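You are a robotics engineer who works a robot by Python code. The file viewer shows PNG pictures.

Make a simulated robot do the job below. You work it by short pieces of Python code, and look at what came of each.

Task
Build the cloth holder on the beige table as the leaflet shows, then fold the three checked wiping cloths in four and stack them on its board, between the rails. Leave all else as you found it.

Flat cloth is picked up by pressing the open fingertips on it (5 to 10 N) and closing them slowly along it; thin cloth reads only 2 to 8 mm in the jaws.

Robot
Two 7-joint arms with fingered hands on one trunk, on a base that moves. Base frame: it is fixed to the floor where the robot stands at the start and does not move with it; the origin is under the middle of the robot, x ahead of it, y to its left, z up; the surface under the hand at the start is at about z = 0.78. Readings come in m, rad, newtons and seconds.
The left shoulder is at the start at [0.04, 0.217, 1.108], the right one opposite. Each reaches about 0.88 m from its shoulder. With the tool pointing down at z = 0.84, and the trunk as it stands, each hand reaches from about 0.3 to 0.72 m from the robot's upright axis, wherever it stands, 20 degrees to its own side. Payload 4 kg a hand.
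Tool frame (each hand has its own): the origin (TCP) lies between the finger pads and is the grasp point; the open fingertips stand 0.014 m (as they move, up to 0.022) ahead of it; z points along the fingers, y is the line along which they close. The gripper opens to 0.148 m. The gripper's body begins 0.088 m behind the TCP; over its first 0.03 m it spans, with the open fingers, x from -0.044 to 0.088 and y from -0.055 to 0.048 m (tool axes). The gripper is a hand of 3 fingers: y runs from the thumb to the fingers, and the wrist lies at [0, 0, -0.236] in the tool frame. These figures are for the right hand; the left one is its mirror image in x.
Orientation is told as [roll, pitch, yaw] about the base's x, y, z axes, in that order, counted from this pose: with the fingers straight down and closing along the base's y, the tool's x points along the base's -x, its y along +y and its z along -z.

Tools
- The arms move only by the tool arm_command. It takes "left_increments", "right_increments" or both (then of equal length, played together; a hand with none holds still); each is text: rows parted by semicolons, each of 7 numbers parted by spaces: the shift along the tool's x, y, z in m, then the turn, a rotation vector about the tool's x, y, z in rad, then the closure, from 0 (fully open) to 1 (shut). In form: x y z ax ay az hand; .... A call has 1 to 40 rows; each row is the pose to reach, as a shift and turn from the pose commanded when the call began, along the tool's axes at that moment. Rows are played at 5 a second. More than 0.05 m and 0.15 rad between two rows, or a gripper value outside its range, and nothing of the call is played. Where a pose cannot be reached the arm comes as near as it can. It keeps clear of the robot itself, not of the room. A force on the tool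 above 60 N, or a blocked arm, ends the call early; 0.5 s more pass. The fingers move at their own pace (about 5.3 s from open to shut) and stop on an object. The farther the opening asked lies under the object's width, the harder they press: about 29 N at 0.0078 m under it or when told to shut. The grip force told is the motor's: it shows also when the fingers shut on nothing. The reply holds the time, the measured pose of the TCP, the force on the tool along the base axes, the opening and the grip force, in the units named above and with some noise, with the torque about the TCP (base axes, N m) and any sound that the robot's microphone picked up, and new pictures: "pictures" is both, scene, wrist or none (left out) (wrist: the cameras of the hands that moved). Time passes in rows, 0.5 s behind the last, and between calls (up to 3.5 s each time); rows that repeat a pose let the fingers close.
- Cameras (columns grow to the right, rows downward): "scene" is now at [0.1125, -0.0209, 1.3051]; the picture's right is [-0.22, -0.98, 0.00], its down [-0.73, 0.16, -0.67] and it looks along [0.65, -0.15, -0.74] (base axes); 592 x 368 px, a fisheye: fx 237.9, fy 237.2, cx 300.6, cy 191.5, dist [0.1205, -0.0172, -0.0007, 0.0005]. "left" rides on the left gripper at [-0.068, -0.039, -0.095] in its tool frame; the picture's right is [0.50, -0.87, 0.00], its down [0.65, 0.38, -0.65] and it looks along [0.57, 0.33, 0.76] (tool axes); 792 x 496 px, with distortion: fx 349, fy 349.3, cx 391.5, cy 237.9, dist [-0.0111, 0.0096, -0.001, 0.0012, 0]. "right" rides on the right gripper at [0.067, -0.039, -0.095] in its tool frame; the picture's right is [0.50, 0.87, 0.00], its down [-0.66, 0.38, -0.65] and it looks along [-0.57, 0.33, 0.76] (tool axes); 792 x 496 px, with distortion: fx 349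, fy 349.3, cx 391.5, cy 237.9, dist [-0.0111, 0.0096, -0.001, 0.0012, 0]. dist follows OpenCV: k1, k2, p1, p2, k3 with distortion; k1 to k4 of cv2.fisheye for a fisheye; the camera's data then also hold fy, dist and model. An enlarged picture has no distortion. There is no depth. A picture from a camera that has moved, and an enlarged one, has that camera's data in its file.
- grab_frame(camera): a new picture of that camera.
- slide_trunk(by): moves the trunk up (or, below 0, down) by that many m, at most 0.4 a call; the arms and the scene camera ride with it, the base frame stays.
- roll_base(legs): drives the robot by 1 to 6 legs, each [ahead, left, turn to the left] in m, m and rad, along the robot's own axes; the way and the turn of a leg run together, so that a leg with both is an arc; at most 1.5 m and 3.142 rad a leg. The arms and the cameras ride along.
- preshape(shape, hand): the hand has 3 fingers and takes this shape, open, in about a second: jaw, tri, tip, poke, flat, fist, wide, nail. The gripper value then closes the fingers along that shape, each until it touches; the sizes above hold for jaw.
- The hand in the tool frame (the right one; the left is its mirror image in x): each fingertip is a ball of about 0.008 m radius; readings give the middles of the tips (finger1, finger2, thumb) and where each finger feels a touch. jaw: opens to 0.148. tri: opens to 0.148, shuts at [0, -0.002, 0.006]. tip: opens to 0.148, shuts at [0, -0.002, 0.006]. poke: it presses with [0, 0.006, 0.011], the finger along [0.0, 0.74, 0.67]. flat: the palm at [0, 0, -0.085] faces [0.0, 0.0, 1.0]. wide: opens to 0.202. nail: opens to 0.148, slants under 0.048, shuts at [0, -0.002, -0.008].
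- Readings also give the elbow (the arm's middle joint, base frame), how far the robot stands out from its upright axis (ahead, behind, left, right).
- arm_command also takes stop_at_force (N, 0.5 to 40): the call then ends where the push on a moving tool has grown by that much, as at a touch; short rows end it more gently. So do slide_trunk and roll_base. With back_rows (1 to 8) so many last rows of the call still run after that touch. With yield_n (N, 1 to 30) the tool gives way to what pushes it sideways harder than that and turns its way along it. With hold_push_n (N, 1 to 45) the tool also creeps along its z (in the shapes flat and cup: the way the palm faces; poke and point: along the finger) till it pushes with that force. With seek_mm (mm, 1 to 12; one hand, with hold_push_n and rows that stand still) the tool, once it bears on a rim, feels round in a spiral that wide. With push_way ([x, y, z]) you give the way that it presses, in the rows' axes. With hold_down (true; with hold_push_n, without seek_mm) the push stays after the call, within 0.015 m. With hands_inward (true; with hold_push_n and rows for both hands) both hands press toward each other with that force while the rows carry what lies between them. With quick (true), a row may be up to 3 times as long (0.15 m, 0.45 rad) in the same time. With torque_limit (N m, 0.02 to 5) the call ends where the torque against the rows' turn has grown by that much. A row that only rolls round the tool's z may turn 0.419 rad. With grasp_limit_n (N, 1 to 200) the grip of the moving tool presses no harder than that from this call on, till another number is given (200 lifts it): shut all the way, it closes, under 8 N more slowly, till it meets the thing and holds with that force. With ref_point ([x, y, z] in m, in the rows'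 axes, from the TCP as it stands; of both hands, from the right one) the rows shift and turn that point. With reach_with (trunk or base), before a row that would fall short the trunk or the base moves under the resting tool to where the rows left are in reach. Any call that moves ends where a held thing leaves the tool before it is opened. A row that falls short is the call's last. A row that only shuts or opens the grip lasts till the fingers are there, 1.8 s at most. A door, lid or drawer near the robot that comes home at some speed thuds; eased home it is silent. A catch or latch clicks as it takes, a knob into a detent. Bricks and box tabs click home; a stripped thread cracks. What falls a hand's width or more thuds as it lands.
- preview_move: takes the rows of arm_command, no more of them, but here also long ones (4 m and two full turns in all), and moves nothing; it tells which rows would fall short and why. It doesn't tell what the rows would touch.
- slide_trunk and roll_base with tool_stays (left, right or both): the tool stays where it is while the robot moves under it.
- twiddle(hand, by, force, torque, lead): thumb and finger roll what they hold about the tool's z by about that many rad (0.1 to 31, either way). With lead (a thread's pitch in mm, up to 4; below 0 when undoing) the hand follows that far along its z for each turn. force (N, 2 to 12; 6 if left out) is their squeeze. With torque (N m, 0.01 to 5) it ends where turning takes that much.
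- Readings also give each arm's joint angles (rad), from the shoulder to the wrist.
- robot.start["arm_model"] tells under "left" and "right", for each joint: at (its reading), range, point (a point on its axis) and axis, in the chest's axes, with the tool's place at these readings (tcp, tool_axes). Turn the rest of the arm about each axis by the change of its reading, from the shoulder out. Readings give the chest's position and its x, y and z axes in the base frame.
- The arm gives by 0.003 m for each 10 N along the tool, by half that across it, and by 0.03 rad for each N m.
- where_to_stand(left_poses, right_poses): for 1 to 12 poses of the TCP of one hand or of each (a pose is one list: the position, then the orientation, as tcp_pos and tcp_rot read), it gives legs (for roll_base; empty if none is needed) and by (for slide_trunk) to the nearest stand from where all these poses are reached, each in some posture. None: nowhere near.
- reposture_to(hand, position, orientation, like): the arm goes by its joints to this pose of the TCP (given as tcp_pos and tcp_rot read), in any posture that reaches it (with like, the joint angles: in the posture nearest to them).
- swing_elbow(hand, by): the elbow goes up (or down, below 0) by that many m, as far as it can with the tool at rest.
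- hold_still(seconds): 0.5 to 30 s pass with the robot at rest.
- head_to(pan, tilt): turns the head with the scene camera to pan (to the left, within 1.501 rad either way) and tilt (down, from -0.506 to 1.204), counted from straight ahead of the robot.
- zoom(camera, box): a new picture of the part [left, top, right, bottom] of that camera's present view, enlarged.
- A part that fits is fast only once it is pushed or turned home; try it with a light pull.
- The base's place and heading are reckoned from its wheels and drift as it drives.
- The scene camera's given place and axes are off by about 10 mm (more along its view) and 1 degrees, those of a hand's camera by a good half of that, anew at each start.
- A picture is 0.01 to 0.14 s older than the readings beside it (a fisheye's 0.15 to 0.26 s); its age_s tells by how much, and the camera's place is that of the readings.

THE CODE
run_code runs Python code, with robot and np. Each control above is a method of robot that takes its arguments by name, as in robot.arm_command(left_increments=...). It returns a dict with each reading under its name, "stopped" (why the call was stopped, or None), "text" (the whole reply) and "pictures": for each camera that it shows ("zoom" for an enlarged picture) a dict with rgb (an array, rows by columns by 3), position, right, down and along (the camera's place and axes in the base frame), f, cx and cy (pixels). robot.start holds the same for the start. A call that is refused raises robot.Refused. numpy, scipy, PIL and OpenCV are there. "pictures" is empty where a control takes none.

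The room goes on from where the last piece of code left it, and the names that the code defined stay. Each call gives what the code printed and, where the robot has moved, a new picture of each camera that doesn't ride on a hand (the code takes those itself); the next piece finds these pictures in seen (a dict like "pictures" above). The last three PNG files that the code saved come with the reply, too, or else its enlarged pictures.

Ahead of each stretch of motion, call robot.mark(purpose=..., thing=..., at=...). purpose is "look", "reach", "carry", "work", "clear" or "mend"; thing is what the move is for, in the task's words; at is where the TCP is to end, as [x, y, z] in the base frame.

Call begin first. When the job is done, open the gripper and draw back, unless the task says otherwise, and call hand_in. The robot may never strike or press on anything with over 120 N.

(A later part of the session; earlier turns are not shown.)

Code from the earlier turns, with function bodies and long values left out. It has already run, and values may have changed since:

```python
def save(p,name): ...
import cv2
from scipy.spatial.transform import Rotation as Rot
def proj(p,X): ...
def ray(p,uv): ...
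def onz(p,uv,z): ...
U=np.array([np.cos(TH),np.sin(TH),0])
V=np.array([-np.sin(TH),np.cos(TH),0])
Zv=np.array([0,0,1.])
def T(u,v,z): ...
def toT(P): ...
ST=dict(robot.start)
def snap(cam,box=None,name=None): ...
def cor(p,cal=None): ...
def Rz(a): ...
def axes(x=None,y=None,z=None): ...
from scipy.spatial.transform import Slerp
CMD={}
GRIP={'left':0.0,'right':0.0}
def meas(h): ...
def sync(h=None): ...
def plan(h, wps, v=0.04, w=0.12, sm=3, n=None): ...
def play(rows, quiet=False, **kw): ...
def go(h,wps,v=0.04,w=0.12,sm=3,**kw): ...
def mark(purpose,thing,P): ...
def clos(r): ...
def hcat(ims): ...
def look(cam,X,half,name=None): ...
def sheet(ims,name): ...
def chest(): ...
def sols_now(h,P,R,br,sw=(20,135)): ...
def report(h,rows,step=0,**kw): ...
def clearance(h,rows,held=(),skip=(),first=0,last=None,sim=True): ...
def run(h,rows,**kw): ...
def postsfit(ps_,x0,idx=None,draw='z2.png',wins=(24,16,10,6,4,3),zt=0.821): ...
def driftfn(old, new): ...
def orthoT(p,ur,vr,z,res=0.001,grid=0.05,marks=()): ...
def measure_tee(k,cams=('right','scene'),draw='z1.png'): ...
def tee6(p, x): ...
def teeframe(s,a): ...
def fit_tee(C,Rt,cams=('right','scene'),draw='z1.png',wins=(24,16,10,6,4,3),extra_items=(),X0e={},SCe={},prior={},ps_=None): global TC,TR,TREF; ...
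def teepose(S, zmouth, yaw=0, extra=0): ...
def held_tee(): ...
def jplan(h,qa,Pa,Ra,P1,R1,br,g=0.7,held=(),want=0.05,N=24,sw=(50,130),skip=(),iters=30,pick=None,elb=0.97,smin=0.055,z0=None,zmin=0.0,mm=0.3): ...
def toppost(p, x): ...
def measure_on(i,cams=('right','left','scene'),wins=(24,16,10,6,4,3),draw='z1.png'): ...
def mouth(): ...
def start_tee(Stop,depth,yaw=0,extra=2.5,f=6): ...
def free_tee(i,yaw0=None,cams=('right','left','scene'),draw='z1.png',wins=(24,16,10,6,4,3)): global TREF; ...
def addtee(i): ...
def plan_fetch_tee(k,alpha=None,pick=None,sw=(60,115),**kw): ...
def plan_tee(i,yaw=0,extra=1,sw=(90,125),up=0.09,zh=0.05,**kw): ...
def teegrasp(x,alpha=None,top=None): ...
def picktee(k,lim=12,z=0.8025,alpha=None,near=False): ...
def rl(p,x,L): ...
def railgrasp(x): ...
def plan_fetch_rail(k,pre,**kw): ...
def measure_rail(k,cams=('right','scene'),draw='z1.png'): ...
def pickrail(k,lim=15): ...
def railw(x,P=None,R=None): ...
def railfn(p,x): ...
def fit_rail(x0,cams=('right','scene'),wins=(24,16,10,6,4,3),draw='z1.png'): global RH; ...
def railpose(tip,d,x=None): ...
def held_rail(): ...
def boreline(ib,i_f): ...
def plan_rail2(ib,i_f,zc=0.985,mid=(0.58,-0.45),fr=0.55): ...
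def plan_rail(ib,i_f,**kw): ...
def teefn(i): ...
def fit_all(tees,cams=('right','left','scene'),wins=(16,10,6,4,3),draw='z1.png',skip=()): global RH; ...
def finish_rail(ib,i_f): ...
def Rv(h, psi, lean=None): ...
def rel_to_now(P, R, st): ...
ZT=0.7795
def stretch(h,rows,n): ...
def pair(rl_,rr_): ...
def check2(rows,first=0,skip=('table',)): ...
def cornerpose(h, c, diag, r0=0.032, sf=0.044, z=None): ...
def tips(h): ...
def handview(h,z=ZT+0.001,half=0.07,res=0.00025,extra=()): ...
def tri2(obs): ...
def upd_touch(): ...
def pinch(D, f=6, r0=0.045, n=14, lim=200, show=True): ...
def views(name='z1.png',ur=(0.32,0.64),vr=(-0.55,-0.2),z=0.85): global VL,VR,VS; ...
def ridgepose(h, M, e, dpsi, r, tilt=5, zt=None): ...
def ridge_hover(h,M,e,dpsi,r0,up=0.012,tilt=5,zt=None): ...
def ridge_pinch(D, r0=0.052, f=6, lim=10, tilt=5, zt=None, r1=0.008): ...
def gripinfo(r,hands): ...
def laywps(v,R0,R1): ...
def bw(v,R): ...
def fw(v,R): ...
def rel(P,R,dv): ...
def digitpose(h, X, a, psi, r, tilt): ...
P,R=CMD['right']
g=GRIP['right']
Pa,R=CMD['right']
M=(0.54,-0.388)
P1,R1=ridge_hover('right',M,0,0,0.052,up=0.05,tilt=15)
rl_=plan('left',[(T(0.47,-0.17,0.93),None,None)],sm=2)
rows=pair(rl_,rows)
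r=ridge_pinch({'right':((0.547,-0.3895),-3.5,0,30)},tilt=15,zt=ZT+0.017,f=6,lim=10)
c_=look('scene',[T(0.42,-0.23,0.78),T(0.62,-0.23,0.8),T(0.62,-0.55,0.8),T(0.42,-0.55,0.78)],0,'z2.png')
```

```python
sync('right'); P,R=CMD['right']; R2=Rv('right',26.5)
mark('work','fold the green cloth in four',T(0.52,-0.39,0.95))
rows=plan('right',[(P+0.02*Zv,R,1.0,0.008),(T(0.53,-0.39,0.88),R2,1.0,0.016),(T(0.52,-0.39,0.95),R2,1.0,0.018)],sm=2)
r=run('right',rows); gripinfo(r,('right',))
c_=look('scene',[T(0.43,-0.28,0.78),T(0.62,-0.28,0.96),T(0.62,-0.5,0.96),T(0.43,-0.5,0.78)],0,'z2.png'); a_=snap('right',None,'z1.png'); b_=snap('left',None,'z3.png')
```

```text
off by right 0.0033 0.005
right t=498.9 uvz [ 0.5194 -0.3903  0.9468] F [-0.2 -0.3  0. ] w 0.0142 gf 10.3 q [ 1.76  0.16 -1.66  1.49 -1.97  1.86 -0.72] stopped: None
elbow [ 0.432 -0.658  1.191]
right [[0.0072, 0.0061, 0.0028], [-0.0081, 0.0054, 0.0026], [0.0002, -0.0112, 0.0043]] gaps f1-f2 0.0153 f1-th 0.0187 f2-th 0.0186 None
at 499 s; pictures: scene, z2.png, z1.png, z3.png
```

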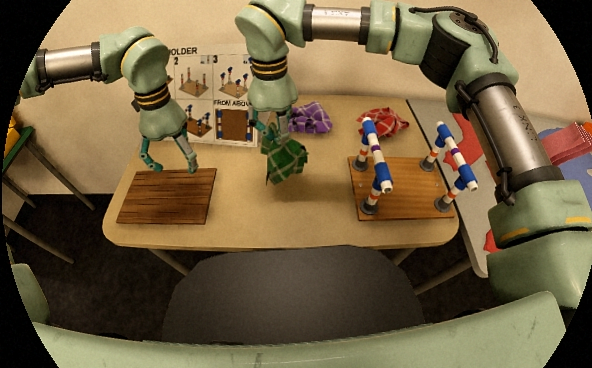

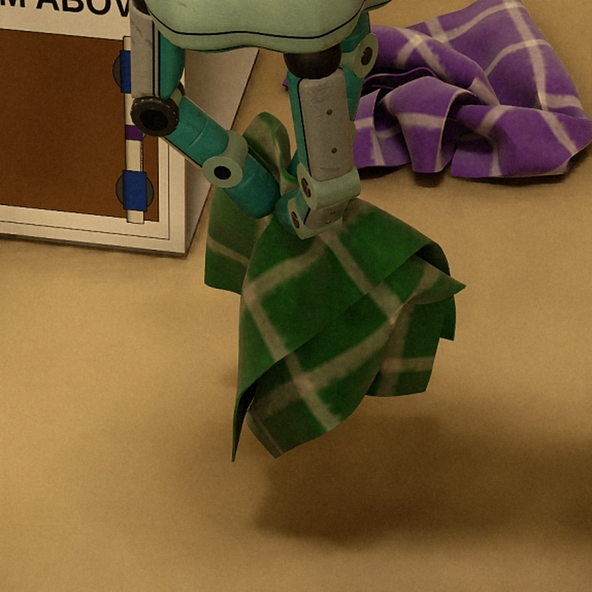

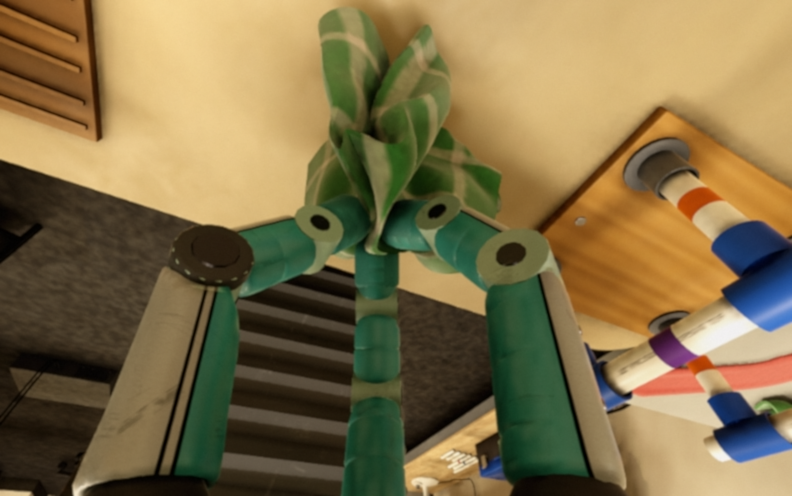

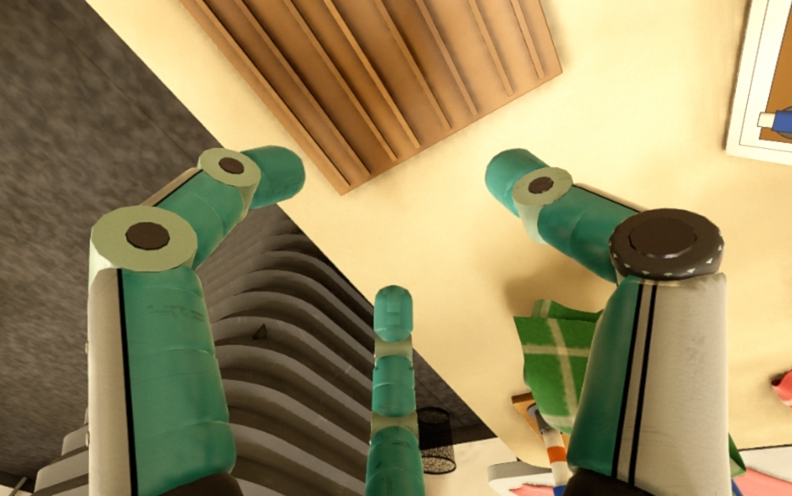

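```python
b_=snap('left',[490,280,700,496]); c_=look('scene',[T(0.45,-0.34,0.8),T(0.6,-0.34,0.94),T(0.6,-0.48,0.94),T(0.45,-0.48,0.8)],0)
def br(p,g=0.7): return (np.clip((p['rgb']/255.)**g,0,1)*255).astype(np.uint8)
save(br(b_),'z1.png'); save(cv2.resize(br(c_),None,fx=1.5,fy=1.5),'z2.png'); print(b_['rgb'].shape)
```

```text
(498, 792, 3)
at 499 s; pictures: z1.png, z2.png
```

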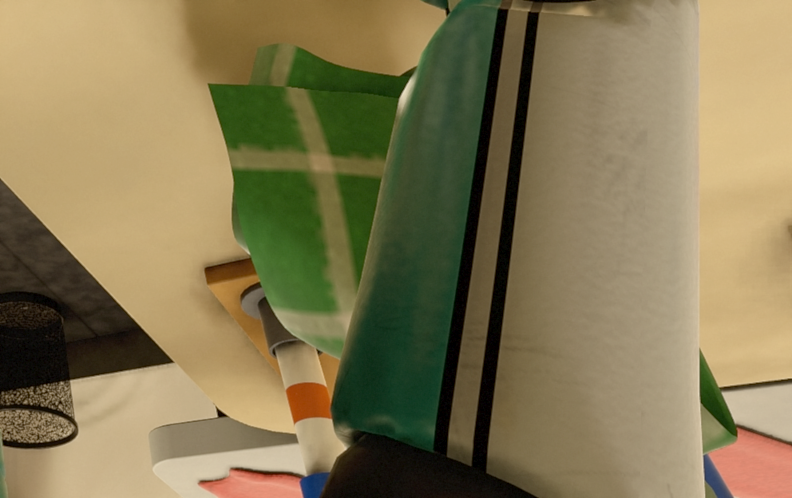

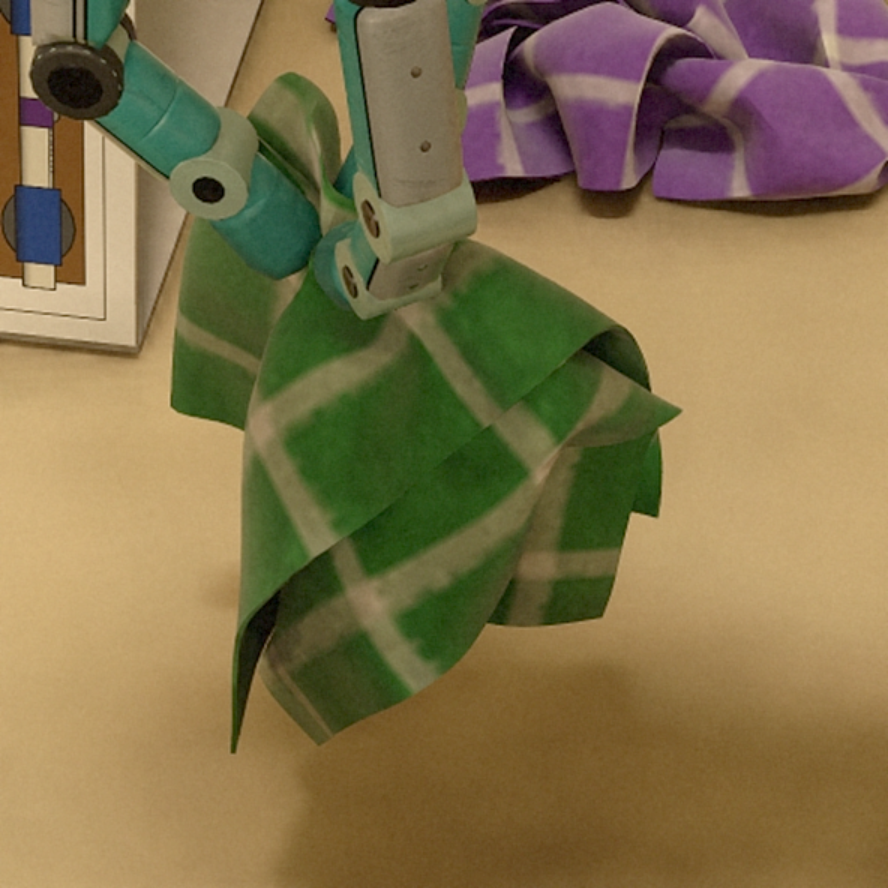

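```python
k=1.5
print('T1',tri2([(b_,(209,84)),(c_,(234/k,752/k))]))
print('B1',tri2([(b_,(258,47)),(c_,(322/k,743/k))]))
print('T1 near-edge stripe',tri2([(b_,(229,157)),(c_,(236/k,655/k))]))
print('spine left end',onz(cor(c_),np.array([172/k,408/k]),0.84) is None, tri2([(snap('right'),(322,22)),(c_,(172/k,408/k))]))
print(toT(meas('right')[0]),toT(meas('left')[0]))
```

```text
T1 (array([ 0.4676, -0.3591,  0.8323]), array([0.0002, 0.0002]))
B1 (array([ 0.487 , -0.3764,  0.8085]), array([0.0003, 0.0003]))
T1 near-edge stripe (array([ 0.4693, -0.362 ,  0.8638]), array([0.0018, 0.0018]))
spine left end False (array([ 0.5553, -0.3417,  0.8552]), array([0.0016, 0.0016]))
[ 0.5194 -0.3903  0.9468] [ 0.4701 -0.1698  0.9308]
at 499 s; pictures: none, as the robot has not moved
```

```python
sync()
Rr1=Rv('right',-63.5); Pr1=T(0.45,-0.41,1.07)
def Rside(h,down,yaw=0,roll=0):
    # hand pointing inward, 'down' deg below level, pinching across u; thumb far for the left hand and near for the right
    s=-1 if h=='left' else 1; z=np.cos(np.radians(down))*s*V-np.sin(np.radians(down))*Zv
    R=axes(y=(-U if h=='left' else U),z=z); return Rz(np.radians(yaw))@R@Rz(np.radians(roll))
Rl1=Rside('left',10); Pl1=T(0.476,-0.30,0.978)
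print(np.round(toT(Rl1@np.array([-0.068,-0.039,-0.095])),3))
Q,E,s,M=sols_now('left',Pl1,Rl1,1,(40,140))
for q,m,e,s_ in list(zip(Q,M,E,s))[::3]: print('   ',np.round(q,2),round(m,2),np.round(toT(e),2),round(s_))
rr_=plan('right',[(T(0.49,-0.40,1.0),Slerp([0,1],Rot.from_matrix(np.array([CMD['right'][1],Rr1])))(0.4).as_matrix(),1.0),(Pr1,Rr1,1.0)],v=0.02,w=0.09)
rl_=plan('left',[(Pl1+0.03*V,Rl1,clos(0.024)),(Pl1,Rl1,clos(0.024),0.015)],w=0.11)
rows=pair(rl_,rr_); check2(rows); report('left',rows['left'],step=3)
```

```text
[ 0.039  0.105 -0.05 ]
    [-1.15  2.44  0.47  1.73  0.35  1.19 -1.2 ] 0.01 [0.3  0.03 1.22] 138
    [ 0.73  0.76 -0.57  1.73 -1.33  1.41  0.08] 0.79 [0.23 0.03 0.93] 54
    [ 0.94  0.91 -0.96  1.73 -0.98  1.18 -0.04] 0.79 [0.23 0.07 0.99] 72
    [ 1.27  0.98 -1.47  1.73 -0.59  1.03 -0.29] 0.79 [0.24 0.08 1.06] 90
    [ 1.63  0.95 -2.    1.73 -0.19  0.99 -0.62] 0.56 [0.26 0.08 1.12] 108
    [ 1.89  0.82 -2.44  1.73  0.17  1.07 -0.98] 0.13 [0.28 0.05 1.18] 126
hands (0.093, 20, 'dip', 'dip')
left {'n': 21, 'q': array([ 1.32,  0.99, -1.54,  1.74, -0.54,  1.01, -0.32]), 'margin': 0.39, 'j': 3, 'err': 0.001, 'elbz': 1.068, 'elb': array([0.24, 0.09, 1.07]), 'dq': 0.09, 'tcpz': 0.931}
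     {}
right {'n': 21, 'q': array([ 1.89,  0.22, -1.39,  1.67, -2.03,  2.23,  0.84]), 'margin': 0.56, 'j': 2, 'err': 0.0009, 'elbz': 1.192, 'elb': array([ 0.42, -0.68,  1.24]), 'dq': 0.09, 'tcpz': 0.947}
     {}
every row is in reach
left fingertips at the last pose, as now bent (base frame): [[0.509, -0.191, 0.938], [0.512, -0.204, 1.015], [0.576, -0.182, 0.976]]
right fingertips at the last pose, as now bent (base frame): [[0.525, -0.308, 1.066], [0.524, -0.293, 1.067], [0.541, -0.298, 1.066]]
0 [ 2.08  0.69 -2.17  1.88 -1.72  1.55  0.45] tcp [ 0.47  -0.17   0.931] el [0.3  0.01 1.25]
3 [ 2.04  0.8  -2.08  1.85 -1.6   1.47  0.38] tcp [ 0.471 -0.185  0.938] el [0.28 0.04 1.23]
6 [ 1.93  0.91 -1.96  1.82 -1.41  1.37  0.26] tcp [ 0.472 -0.205  0.947] el [0.26 0.07 1.2 ]
9 [ 1.79  1.   -1.84  1.78 -1.18  1.26  0.12] tcp [ 0.473 -0.224  0.956] el [0.24 0.09 1.16]
12 [ 1.61  1.04 -1.72  1.74 -0.92  1.16 -0.06] tcp [ 0.474 -0.244  0.966] el [0.23 0.1  1.13]
15 [ 1.4   1.05 -1.59  1.71 -0.65  1.11 -0.29] tcp [ 0.476 -0.264  0.975] el [0.23 0.1  1.09]
18 [ 1.32  1.   -1.54  1.73 -0.54  1.03 -0.33] tcp [ 0.476 -0.293  0.978] el [0.24 0.09 1.07]
20 [ 1.32  0.99 -1.54  1.74 -0.54  1.01 -0.32] tcp [ 0.476 -0.3    0.978] el [0.24 0.09 1.07]
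at 499 s; pictures: scene
```

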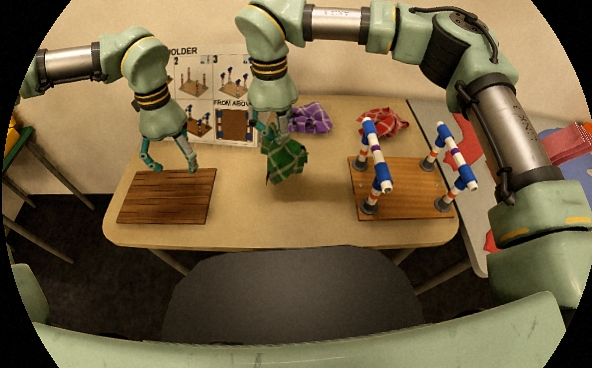

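```python
mark('mend','green wiping cloth, a corner',T(0.476,-0.367,0.977))
r=play(rows); sync(); gripinfo(r,('right',))
Cg=T(0.481,-0.358,0.955)
def cview(C,half=0.06,cams=('left','scene'),name='z1.png',g=0.75):
    global CV
    CV=[look(cm,[C+half*x for x in (U,-U,V,-V,Zv,-Zv)],0) for cm in cams]; save(hcat([br(p,g) for p in CV]),name); print([p['rgb'].shape[1] for p in CV])
def cpt(*uvs):
    # pixel places in the side-by-side picture
    obs=[]; off=np.cumsum([0]+[p['rgb'].shape[1] for p in CV])
    for uv in uvs:
        i=int(np.searchsorted(off,uv[0],'right'))-1; obs.append((CV[i],(uv[0]-off[i],uv[1])))
    return tri2(obs)
cview(Cg+0.02*Zv-0.02*V,0.07)
```

```text
left t=504.0 uvz [ 0.4758 -0.2997  0.9774] F [ 2.7 -1.1  2.3] w 0.032 gf 0.1 q [ 1.32  0.99 -1.53  1.74 -0.55  1.01 -0.31] stopped: None
right t=504.0 uvz [ 0.4494 -0.4103  1.0698] F [-0.4 -0.2 -0.3] w 0.0139 gf 9.8 q [ 1.88  0.22 -1.37  1.68 -2.05  2.25  0.83] stopped: None
right [[0.0078, 0.0056, 0.0029], [-0.0081, 0.0054, 0.0026], [0.0002, -0.0112, 0.0043]] gaps f1-f2 0.0159 f1-th 0.0185 f2-th 0.0186 None
[792, 592]
at 504 s; pictures: scene, z1.png
```

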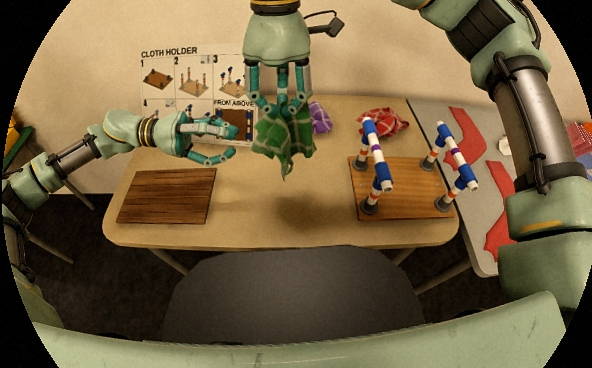

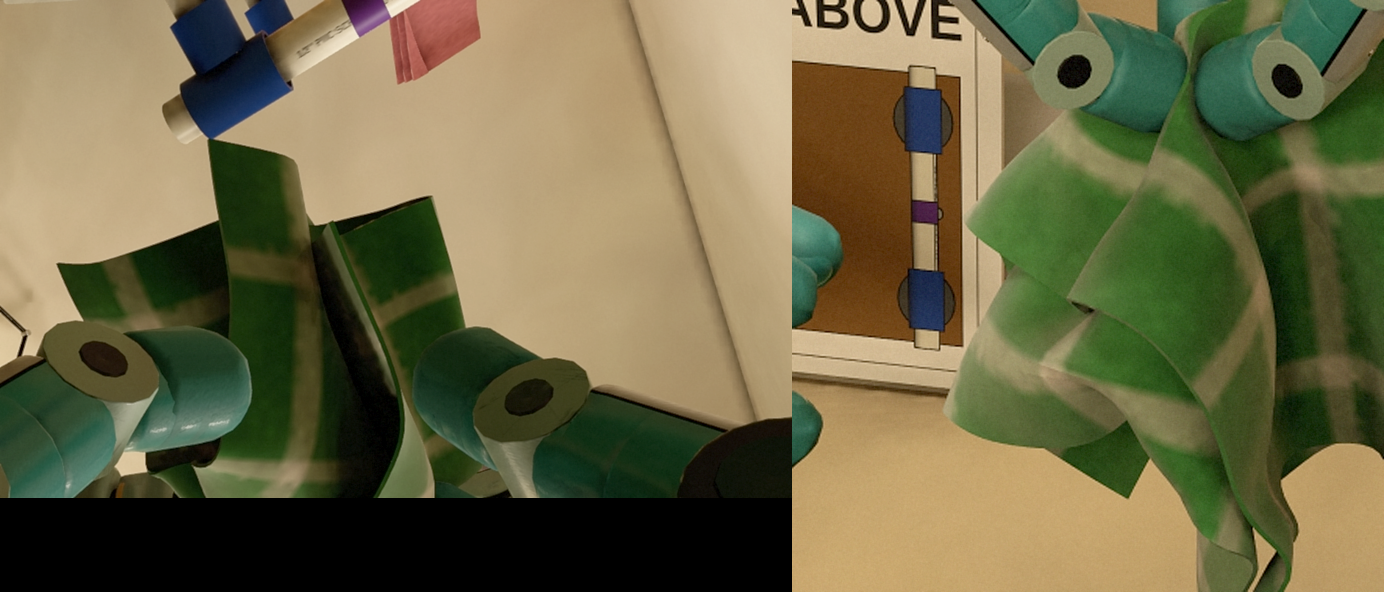

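```python
print('B1',cpt((210,140),(1130,497)))
print(proj(cor(CV[0]),T(0.481,-0.358,0.955)[None]),proj(cor(CV[1]),T(0.481,-0.358,0.955)[None])+[792,0])
def epi(i,uv,ds=np.linspace(0.05,0.3,26)):
    p=cor(CV[i]); X=np.array(p['position'])+ray(p,np.array(uv,float))[0]*ds[:,None]; return X
for uv in ((210,140),(296,160),(224,262),(330,222),(58,264),(433,197)):
    X=epi(0,uv,np.linspace(0.12,0.26,8)); print(uv,[tuple(np.round(q+[792,0]).astype(int).tolist()) for q in proj(cor(CV[1]),X)]); print('     ',np.round(toT(X[[0,3,7]]),3).tolist())
```

```text
B1 (array([ 0.4641, -0.3829,  0.9284]), array([0.0007, 0.0007]))
[[320.7011 237.1989]] [[1024.2728  377.3899]]
(210, 140) [(838, 451), (908, 463), (979, 476), (1051, 489), (1125, 501), (1199, 515), (1274, 528), (1351, 541)]
      [[0.485, -0.304, 0.925], [0.469, -0.362, 0.927], [0.448, -0.439, 0.93]]
(296, 160) [(842, 404), (913, 408), (985, 412), (1059, 416), (1133, 421), (1209, 425), (1285, 430), (1363, 434)]
      [[0.494, -0.306, 0.933], [0.483, -0.365, 0.939], [0.468, -0.443, 0.948]]
(224, 262) [(808, 428), (875, 437), (945, 446), (1016, 455), (1089, 465), (1163, 475), (1240, 485), (1319, 495)]
      [[0.478, -0.301, 0.94], [0.459, -0.357, 0.95], [0.434, -0.432, 0.963]]
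(330, 222) [(829, 376), (899, 375), (971, 374), (1044, 373), (1118, 373), (1195, 372), (1272, 371), (1352, 370)]
      [[0.494, -0.305, 0.943], [0.483, -0.363, 0.954], [0.469, -0.44, 0.969]]
(58, 264) [(780, 515), (843, 540), (907, 565), (973, 591), (1041, 618), (1111, 645), (1183, 674), (1256, 703)]
      [[0.459, -0.294, 0.928], [0.431, -0.347, 0.932], [0.393, -0.417, 0.937]]
(433, 197) [(837, 325), (908, 315), (981, 305), (1054, 295), (1128, 285), (1204, 275), (1281, 264), (1360, 254)]
      [[0.509, -0.306, 0.947], [0.506, -0.364, 0.96], [0.501, -0.442, 0.977]]
at 504 s; pictures: none, as the robot has not moved
```

```python
Cg=T(0.44,-0.41,0.99)
CV=[snap('left',[150,60,620,360]),look('scene',[Cg+0.085*x for x in (U,-U,V,-V,Zv,-Zv)],0)]
save(hcat([br(p,0.7) for p in CV]),'z1.png'); pr=snap('right',[200,0,640,300]); save(br(pr),'z2.png')
```

```text
at 504 s; pictures: z1.png, z2.png
```

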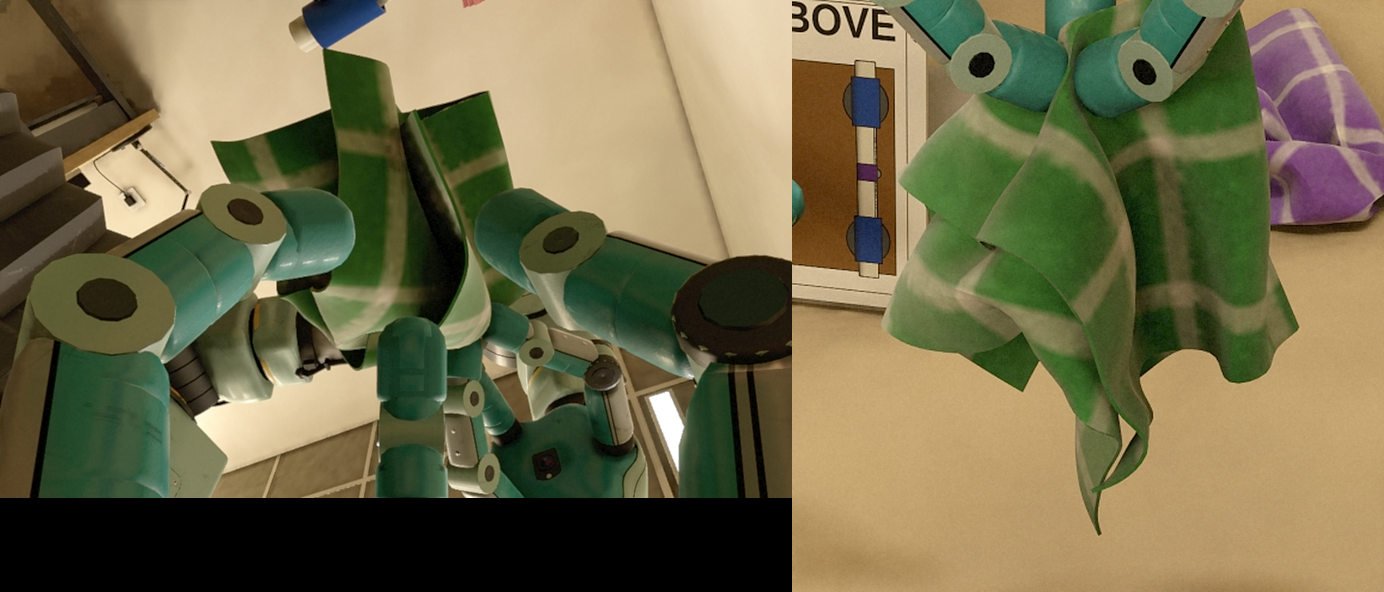

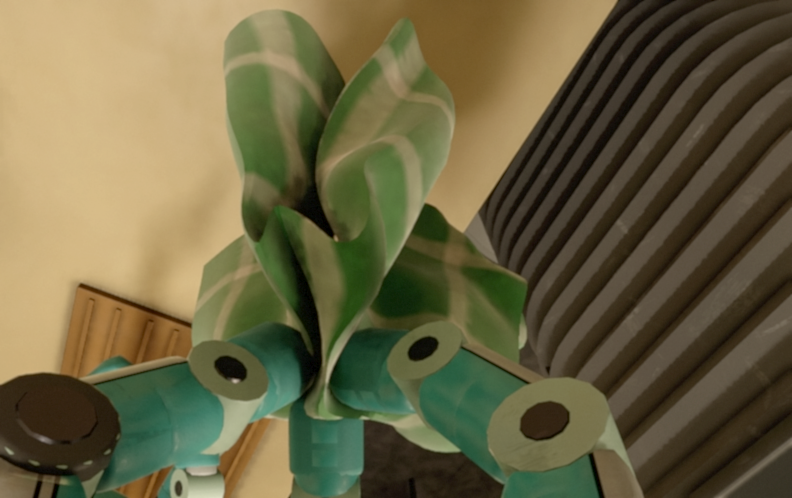

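```python
print('B2',cpt((211,142),(1100,535)))
for uv in ((262,127),(332,108),(225,178),(278,290)):
    X=epi(0,uv,np.linspace(0.18,0.28,6)); print(uv,[tuple(np.round(q+[792,0]).astype(int).tolist()) for q in proj(cor(CV[1]),X)]); print('     ',np.round(toT(X),3).tolist())
X=epi(1,(1097-792,492),np.linspace(0.36,0.46,6)); print([tuple(np.round(q).astype(int).tolist()) for q in proj(cor(CV[0]),X)],np.round(toT(X),3).tolist())
```

```text
B2 (array([ 0.3968, -0.4104,  0.9369]), array([0.0007, 0.0007]))
(262, 127) [(925, 423), (979, 438), (1034, 454), (1091, 470), (1149, 487), (1209, 504)]
      [[0.444, -0.353, 0.936], [0.436, -0.371, 0.938], [0.428, -0.389, 0.939], [0.42, -0.407, 0.941], [0.412, -0.426, 0.943], [0.404, -0.444, 0.944]]
(332, 108) [(948, 367), (1004, 375), (1061, 384), (1120, 392), (1180, 401), (1241, 410)]
      [[0.463, -0.359, 0.942], [0.457, -0.378, 0.944], [0.451, -0.397, 0.946], [0.445, -0.416, 0.949], [0.439, -0.435, 0.951], [0.434, -0.454, 0.953]]
(225, 178) [(891, 447), (942, 466), (996, 485), (1051, 505), (1107, 526), (1166, 547)]
      [[0.429, -0.345, 0.942], [0.419, -0.362, 0.945], [0.409, -0.379, 0.947], [0.4, -0.396, 0.949], [0.39, -0.414, 0.952], [0.38, -0.431, 0.954]]
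(278, 290) [(836, 376), (884, 386), (934, 397), (987, 409), (1043, 421), (1102, 434)]
      [[0.427, -0.334, 0.977], [0.417, -0.351, 0.983], [0.407, -0.367, 0.989], [0.397, -0.383, 0.996], [0.387, -0.399, 1.002], [0.377, -0.415, 1.008]]
[(246, 322), (246, 289), (246, 254), (246, 215), (246, 173), (246, 126)] [[0.351, -0.415, 1.016], [0.364, -0.414, 1.0], [0.376, -0.413, 0.985], [0.389, -0.412, 0.969], [0.401, -0.41, 0.954], [0.414, -0.409, 0.938]]
at 504 s; pictures: none, as the robot has not moved
```

```python
Rr2=Rz(np.radians(-90))@CMD['right'][1]
rr_=plan('right',[(Pr1+0.01*U+0.02*Zv,Rr2,1.0)],w=0.1); rl_=plan('left',[(T(0.455,-0.31,0.969),Rl1,clos(0.021))],v=0.01)
rows=pair(rl_,rr_)
if check2(rows): r=play(rows); sync()
Cg=T(0.459,-0.357,0.957); cview(Cg+0.02*Zv-0.02*V,0.06)
```

```text
hands (0.092, 4, 'dip', 'dip')
left {'n': 19, 'q': array([ 1.29,  1.02, -1.53,  1.84, -0.54,  0.92, -0.3 ]), 'margin': 0.68, 'j': 4, 'err': 0.0001, 'elbz': 1.062, 'elb': array([0.23, 0.09, 1.06]), 'dq': 0.01, 'tcpz': 0.969}
     {}
right {'n': 19, 'q': array([ 1.81,  0.18, -1.22,  1.59, -2.33,  2.54,  2.18]), 'margin': 0.32, 'j': 6, 'err': 0.001, 'elbz': 1.219, 'elb': array([ 0.43, -0.66,  1.22]), 'dq': 0.09, 'tcpz': 1.07}
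     {}
every row is in reach
left fingertips at the last pose, as now bent (base frame): [[0.501, -0.205, 0.947], [0.503, -0.213, 0.988], [0.537, -0.202, 0.968]]
right fingertips at the last pose, as now bent (base frame): [[0.531, -0.294, 1.087], [0.547, -0.291, 1.087], [0.542, -0.308, 1.086]]
left t=508.3 uvz [ 0.4551 -0.31    0.9693] F [ 4.  -1.2  1.8] w 0.0261 gf 0.1 q [ 1.29  1.02 -1.53  1.84 -0.54  0.93 -0.29] stopped: None
right t=508.3 uvz [ 0.4594 -0.4103  1.0898] F [-0.5 -0.4 -0.1] w 0.0129 gf 10.0 q [ 1.84  0.19 -1.26  1.59 -2.24  2.46  2.22] stopped: None
[792, 592]
at 509 s; pictures: scene, z1.png
```

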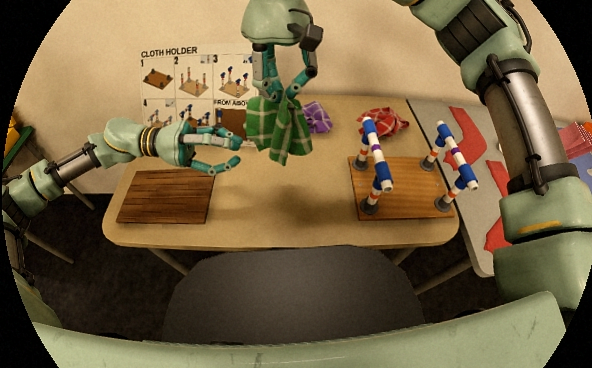

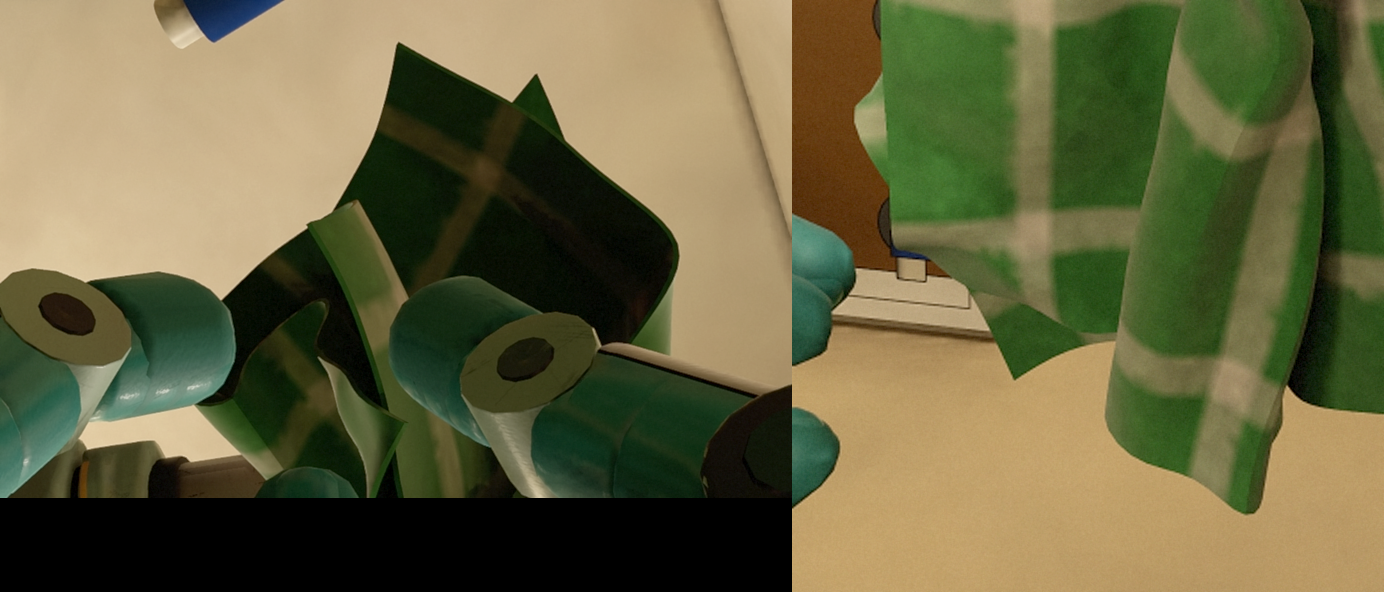

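```python
def epis(i,uv,d0,d1,n=7):
    j=1-i; off=[0,CV[0]['rgb'].shape[1]]; X=epi(i,(uv[0]-off[i],uv[1]),np.linspace(d0,d1,n)); print(uv)
    for q,x in zip(proj(cor(CV[j]),X),toT(X)): print('     ',np.round(q+[off[j],0]).astype(int),np.round(x,3))
for uv in ((308,226),(399,43),(404,423),(318,345),(356,201)): epis(0,uv,0.13,0.22,7)
```

```text
(308, 226)
      [855 388] [ 0.467 -0.321  0.946]
      [914 386] [ 0.464 -0.335  0.949]
      [975 385] [ 0.461 -0.35   0.953]
      [1037  383] [ 0.457 -0.364  0.957]
      [1101  382] [ 0.454 -0.378  0.961]
      [1165  380] [ 0.451 -0.392  0.965]
      [1232  379] [ 0.447 -0.406  0.969]
(399, 43)
      [905 366] [ 0.488 -0.327  0.931]
      [967 362] [ 0.487 -0.342  0.934]
      [1030  358] [ 0.486 -0.357  0.936]
      [1094  353] [ 0.485 -0.372  0.938]
      [1158  349] [ 0.484 -0.387  0.94 ]
      [1223  345] [ 0.483 -0.401  0.942]
      [1288  341] [ 0.482 -0.416  0.945]
(404, 423)
      [776 291] [ 0.468 -0.31   0.973]
      [828 277] [ 0.465 -0.323  0.981]
      [882 262] [ 0.462 -0.336  0.988]
      [938 247] [ 0.458 -0.349  0.995]
      [996 231] [ 0.455 -0.362  1.002]
      [1056  214] [ 0.452 -0.374  1.009]
      [1118  197] [ 0.449 -0.387  1.016]
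(318, 345)
      [809 361] [ 0.462 -0.315  0.959]
      [865 356] [ 0.458 -0.329  0.965]
      [922 351] [ 0.454 -0.342  0.97 ]
      [981 346] [ 0.45  -0.355  0.976]
      [1042  340] [ 0.446 -0.369  0.981]
      [1105  334] [ 0.442 -0.382  0.987]
      [1170  329] [ 0.438 -0.396  0.992]
(356, 201)
      [865 363] [ 0.474 -0.323  0.946]
      [925 359] [ 0.472 -0.337  0.95 ]
      [987 354] [ 0.469 -0.351  0.954]
      [1049  350] [ 0.467 -0.366  0.957]
      [1113  345] [ 0.464 -0.38   0.961]
      [1178  340] [ 0.462 -0.394  0.965]
      [1245  335] [ 0.459 -0.408  0.969]
at 509 s; pictures: none, as the robot has not moved
```

```python
for ro in (60,-60):
    Rq=Rside('left',0,0,ro); print(ro,'cam',np.round(toT(Rq@np.array([-0.068,-0.039,-0.095])),3))
ro=60 if toT(Rside('left',0,0,60)@np.array([-0.068,-0.039,-0.095]))[0]<0 else -60
Rl2=Rside('left',0,0,ro); g=clos(0.021); Pg=T(0.467,-0.364,0.970)
rows=plan('left',[(T(0.467,-0.322,0.957),Rl2,g,None),(T(0.467,-0.345,0.961),Rl2,g,0.008),(Pg,Rl2,g,0.006)],w=0.14,sm=1)
print(report('left',rows),clearance('left',rows))
r=play({'left':rows}); print(tips('left'))
cview(Cg+0.02*Zv-0.02*V,0.05)
```

```text
60 cam [ 0.078  0.095 -0.   ]
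-60 cam [-0.039  0.095 -0.068]
{'n': 16, 'q': array([ 1.31,  0.88, -1.68,  1.79, -0.15,  0.84,  0.42]), 'margin': 0.69, 'j': 4, 'err': 0.0013, 'elbz': 1.049, 'elb': array([0.27, 0.06, 1.05]), 'dq': 0.08, 'tcpz': 0.957} {'rack': (0.043, 6, 'cam')}
left t=512.2 uvz [ 0.4671 -0.3642  0.9702] F [ 3.8 -0.5  1.9] w 0.0261 gf 0.0 q [ 1.3   0.88 -1.67  1.79 -0.14  0.84  0.42] stopped: None
[array([ 0.4468, -0.3705,  0.9693]), array([ 0.4779, -0.3704,  0.9891]), array([ 0.4782, -0.3701,  0.9516])]
[792, 592]
at 512 s; pictures: scene, z1.png
```

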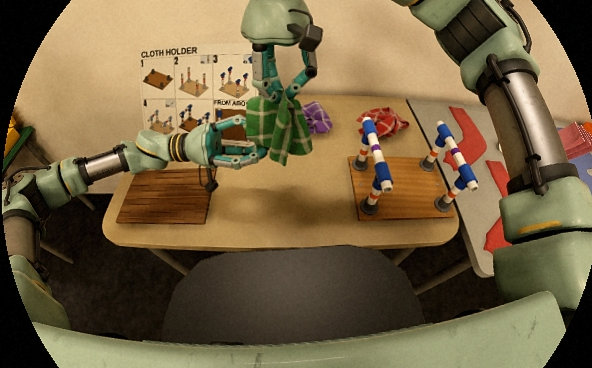

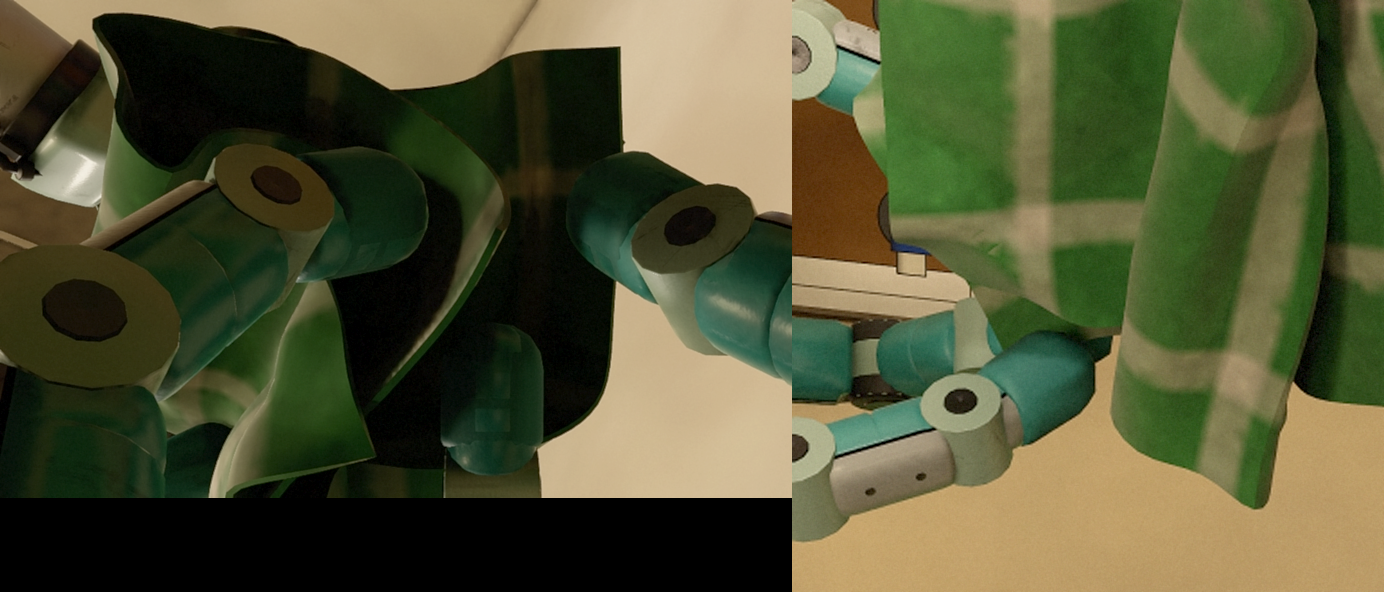

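```python
P,R=CMD['left']; P2=P+T(0,-0.004,0.001)
r=play({'left':[(P+(P2-P)*t,R,clos(x)) for t,x in ((0.4,0.018),(0.8,0.015),(1,0.012),(1,0.008),(1,0.008),(1,0.008))]},grasp_limit_n=10); gripinfo(r,('left',))
cview(Cg+0.02*Zv-0.02*V,0.05)
```

```text
left t=515.1 uvz [ 0.4674 -0.3686  0.9708] F [ 3.8 -1.2  1.6] w 0.0 gf 10.2 q [ 1.3   0.87 -1.67  1.8  -0.14  0.83  0.42] stopped: None
left [[-0.0108, 0.0055, 0.0062], [0.0043, 0.0039, 0.0076], [0.0005, -0.0043, 0.0078]] gaps f1-f2 0.0152 f1-th 0.0150 f2-th 0.0090 None
[792, 592]
at 515 s; pictures: scene, z1.png
```

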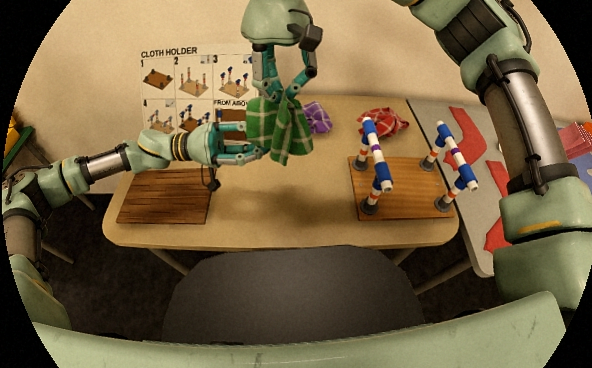

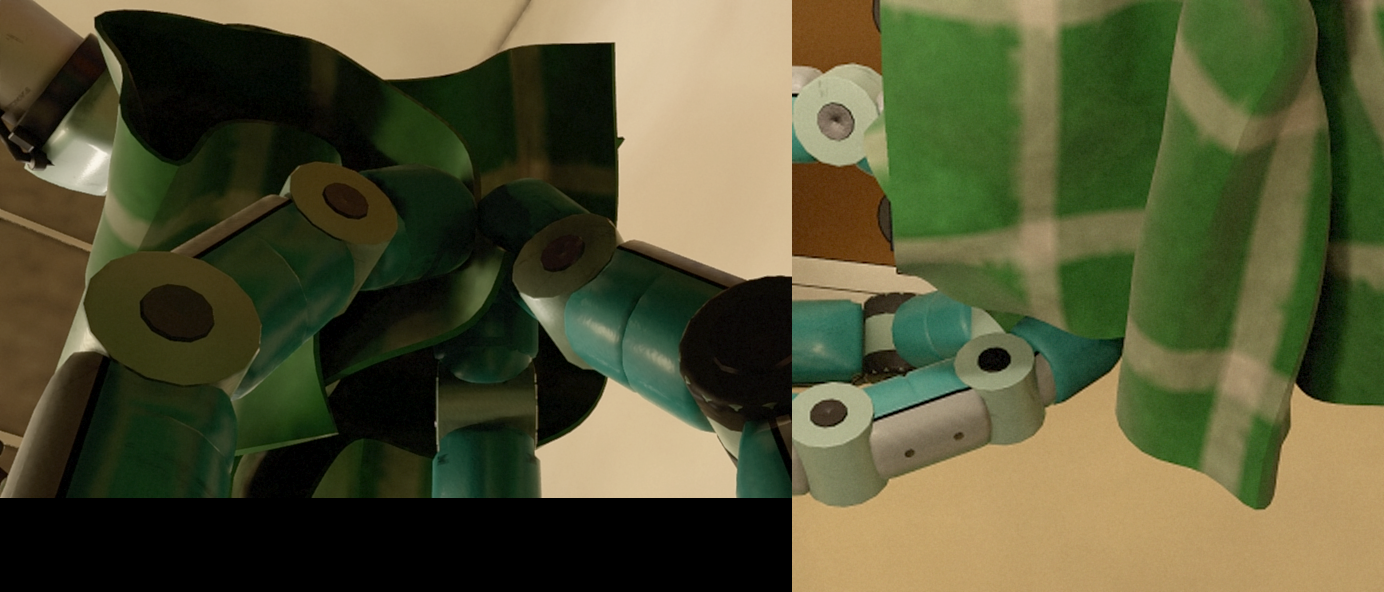

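```python
sync(); GRIP['right']=clos(0.0145); Pl,Rl=CMD['left']; Pr,Rr=CMD['right']
for ro in (60,-60,120,-120):
    print(ro,'cam',np.round(toT(Rside('right',90,0,ro)@np.array([0.067,-0.039,-0.095])),3))
Rl3=Rside('left',40,0,-60); Pl3=T(0.46,-0.335,1.20)
Rr3=Rside('right',30,0,120); Pr3=T(0.46,-0.46,0.99)
for h,P,R in (('left',Pl3,Rl3),('right',Pr3,Rr3)):
    Q,E,s,M=sols_now(h,P,R,1,(40,140)); print(h)
    for q,m,e,s_ in list(zip(Q,M,E,s))[::3]: print('   ',np.round(q,2),round(m,2),np.round(toT(e),2),round(s_))
```

```text
60 cam [0.039 0.067 0.095]
-60 cam [-0.078 -0.     0.095]
120 cam [0.078 0.    0.095]
-120 cam [-0.039 -0.067  0.095]
left
    [-1.13  2.37  1.66  1.68 -1.09  1.44  1.55] 0.03 [0.28 0.03 1.25] 84
    [-0.85  2.39  1.23  1.68 -0.75  1.27  1.37] 0.17 [0.25 0.02 1.3 ] 102
    [-0.62  2.5   0.84  1.68 -0.4   1.2   1.1 ] 0.07 [ 0.23 -0.    1.36] 120
    [ 1.56  0.59 -0.7   1.68 -1.74  1.98  1.64] 0.84 [ 0.35 -0.01  1.14] 48
    [ 1.75  0.71 -1.06  1.68 -1.41  1.68  1.65] 0.84 [0.31 0.02 1.19] 66
    [ 2.02  0.77 -1.48  1.68 -1.09  1.44  1.55] 0.84 [0.28 0.03 1.25] 84
    [ 2.29  0.75 -1.92  1.68 -0.75  1.27  1.37] 0.65 [0.25 0.02 1.3 ] 102
    [ 2.52  0.64 -2.3   1.68 -0.4   1.2   1.1 ] 0.26 [ 0.23 -0.    1.36] 120
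right
    [-1.14  2.3   0.93  2.07 -0.4   0.43 -0.93] 0.01 [ 0.33 -0.89  1.22] 114
    [-0.93  2.47  0.57  2.07  0.43  0.48 -1.73] 0.09 [ 0.34 -0.85  1.28] 132
    [ 0.85  0.66 -0.56  2.07 -1.89  1.52 -0.34] 0.45 [ 0.32 -0.85  0.94] 48
    [ 1.06  0.84 -0.92  2.07 -1.63  1.16 -0.27] 0.45 [ 0.33 -0.89  1.01] 66
    [ 1.4   0.93 -1.39  2.07 -1.34  0.83 -0.3 ] 0.45 [ 0.33 -0.91  1.09] 84
    [ 1.78  0.91 -1.91  2.07 -0.89  0.55 -0.54] 0.45 [ 0.33 -0.91  1.17] 102
    [ 2.08  0.79 -2.35  2.07 -0.1   0.41 -1.21] 0.22 [ 0.34 -0.88  1.24] 120
at 515 s; pictures: none, as the robot has not moved
```

```python
import inspect
for h in ('left','right'):
    print(h,np.round(toT(CMD[h][0]),3),GRIP[h],np.round(ST[h+'_joint angles'],2))
views(ur=(0.32,0.64),vr=(-0.55,-0.2),z=1.15)
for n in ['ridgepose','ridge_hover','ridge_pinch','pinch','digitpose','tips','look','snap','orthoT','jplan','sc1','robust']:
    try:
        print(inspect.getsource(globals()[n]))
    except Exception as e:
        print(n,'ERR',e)
```

```text
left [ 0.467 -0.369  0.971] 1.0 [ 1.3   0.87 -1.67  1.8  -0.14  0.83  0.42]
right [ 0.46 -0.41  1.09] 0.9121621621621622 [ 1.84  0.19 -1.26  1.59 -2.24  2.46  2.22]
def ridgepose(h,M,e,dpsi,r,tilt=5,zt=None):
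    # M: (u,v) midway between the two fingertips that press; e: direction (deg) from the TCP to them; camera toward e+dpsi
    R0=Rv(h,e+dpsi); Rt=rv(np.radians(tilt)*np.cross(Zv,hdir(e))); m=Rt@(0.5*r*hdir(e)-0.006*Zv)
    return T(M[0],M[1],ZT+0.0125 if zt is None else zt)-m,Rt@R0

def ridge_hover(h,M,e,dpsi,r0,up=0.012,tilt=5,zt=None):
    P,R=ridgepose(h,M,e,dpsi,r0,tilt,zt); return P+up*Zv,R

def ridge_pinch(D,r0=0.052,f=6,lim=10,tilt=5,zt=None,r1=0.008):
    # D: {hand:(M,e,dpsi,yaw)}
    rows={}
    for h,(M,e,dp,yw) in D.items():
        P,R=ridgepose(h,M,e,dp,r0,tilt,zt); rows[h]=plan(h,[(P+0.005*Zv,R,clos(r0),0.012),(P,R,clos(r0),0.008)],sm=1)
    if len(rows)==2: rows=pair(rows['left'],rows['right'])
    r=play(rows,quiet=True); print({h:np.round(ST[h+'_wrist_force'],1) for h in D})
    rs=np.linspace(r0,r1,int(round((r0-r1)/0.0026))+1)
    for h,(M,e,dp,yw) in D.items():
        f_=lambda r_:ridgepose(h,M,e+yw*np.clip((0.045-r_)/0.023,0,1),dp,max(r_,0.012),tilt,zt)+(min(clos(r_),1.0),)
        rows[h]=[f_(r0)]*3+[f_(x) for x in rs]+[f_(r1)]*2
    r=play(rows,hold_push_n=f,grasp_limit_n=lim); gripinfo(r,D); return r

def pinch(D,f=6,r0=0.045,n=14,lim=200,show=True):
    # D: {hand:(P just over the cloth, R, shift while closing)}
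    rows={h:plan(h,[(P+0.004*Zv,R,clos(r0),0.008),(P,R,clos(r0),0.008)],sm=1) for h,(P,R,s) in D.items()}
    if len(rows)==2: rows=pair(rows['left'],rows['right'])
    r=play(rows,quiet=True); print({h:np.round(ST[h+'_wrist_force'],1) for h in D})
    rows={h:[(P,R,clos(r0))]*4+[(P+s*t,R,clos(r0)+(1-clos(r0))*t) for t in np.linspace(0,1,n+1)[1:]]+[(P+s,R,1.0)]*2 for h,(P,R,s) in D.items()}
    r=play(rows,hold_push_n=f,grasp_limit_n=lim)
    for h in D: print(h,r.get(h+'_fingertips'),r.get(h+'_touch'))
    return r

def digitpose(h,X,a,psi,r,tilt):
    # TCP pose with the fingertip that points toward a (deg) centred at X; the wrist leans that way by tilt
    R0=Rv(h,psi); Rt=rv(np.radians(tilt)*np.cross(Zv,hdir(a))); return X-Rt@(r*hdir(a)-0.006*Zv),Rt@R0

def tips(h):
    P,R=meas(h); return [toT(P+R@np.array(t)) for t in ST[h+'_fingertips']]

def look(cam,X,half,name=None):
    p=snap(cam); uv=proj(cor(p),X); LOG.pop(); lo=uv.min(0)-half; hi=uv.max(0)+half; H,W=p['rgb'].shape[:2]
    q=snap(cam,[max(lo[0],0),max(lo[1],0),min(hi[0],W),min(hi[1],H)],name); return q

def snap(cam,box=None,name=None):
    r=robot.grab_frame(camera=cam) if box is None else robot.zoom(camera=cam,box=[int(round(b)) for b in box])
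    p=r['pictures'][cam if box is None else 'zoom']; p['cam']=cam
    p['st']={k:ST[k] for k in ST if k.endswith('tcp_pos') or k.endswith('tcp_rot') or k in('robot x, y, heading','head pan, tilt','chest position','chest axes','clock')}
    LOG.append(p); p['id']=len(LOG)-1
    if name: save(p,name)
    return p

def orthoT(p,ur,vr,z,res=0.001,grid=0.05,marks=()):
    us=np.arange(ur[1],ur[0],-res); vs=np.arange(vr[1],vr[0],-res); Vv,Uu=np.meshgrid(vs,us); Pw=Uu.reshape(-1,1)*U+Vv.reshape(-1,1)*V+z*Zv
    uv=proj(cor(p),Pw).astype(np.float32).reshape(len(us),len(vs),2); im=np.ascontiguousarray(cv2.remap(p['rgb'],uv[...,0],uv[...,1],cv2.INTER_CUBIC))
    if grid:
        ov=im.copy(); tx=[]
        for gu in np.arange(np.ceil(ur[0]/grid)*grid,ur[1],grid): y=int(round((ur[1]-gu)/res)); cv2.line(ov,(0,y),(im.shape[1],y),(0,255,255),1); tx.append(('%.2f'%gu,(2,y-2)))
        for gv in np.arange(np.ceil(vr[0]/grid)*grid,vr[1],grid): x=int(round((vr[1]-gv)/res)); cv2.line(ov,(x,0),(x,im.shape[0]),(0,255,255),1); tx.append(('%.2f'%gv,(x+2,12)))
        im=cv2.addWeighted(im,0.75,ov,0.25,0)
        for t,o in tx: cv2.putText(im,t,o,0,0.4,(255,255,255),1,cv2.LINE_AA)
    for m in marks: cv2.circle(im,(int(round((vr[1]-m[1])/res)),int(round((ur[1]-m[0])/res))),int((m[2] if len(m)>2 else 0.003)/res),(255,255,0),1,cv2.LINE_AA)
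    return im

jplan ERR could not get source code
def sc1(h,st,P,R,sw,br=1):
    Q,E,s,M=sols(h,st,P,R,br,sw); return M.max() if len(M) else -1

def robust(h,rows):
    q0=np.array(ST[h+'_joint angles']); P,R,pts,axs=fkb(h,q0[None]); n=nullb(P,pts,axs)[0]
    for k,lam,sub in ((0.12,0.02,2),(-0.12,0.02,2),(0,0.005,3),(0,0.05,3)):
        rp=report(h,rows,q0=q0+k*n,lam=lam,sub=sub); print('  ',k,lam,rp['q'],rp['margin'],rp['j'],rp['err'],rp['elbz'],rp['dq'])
at 515 s; pictures: z1.png
```

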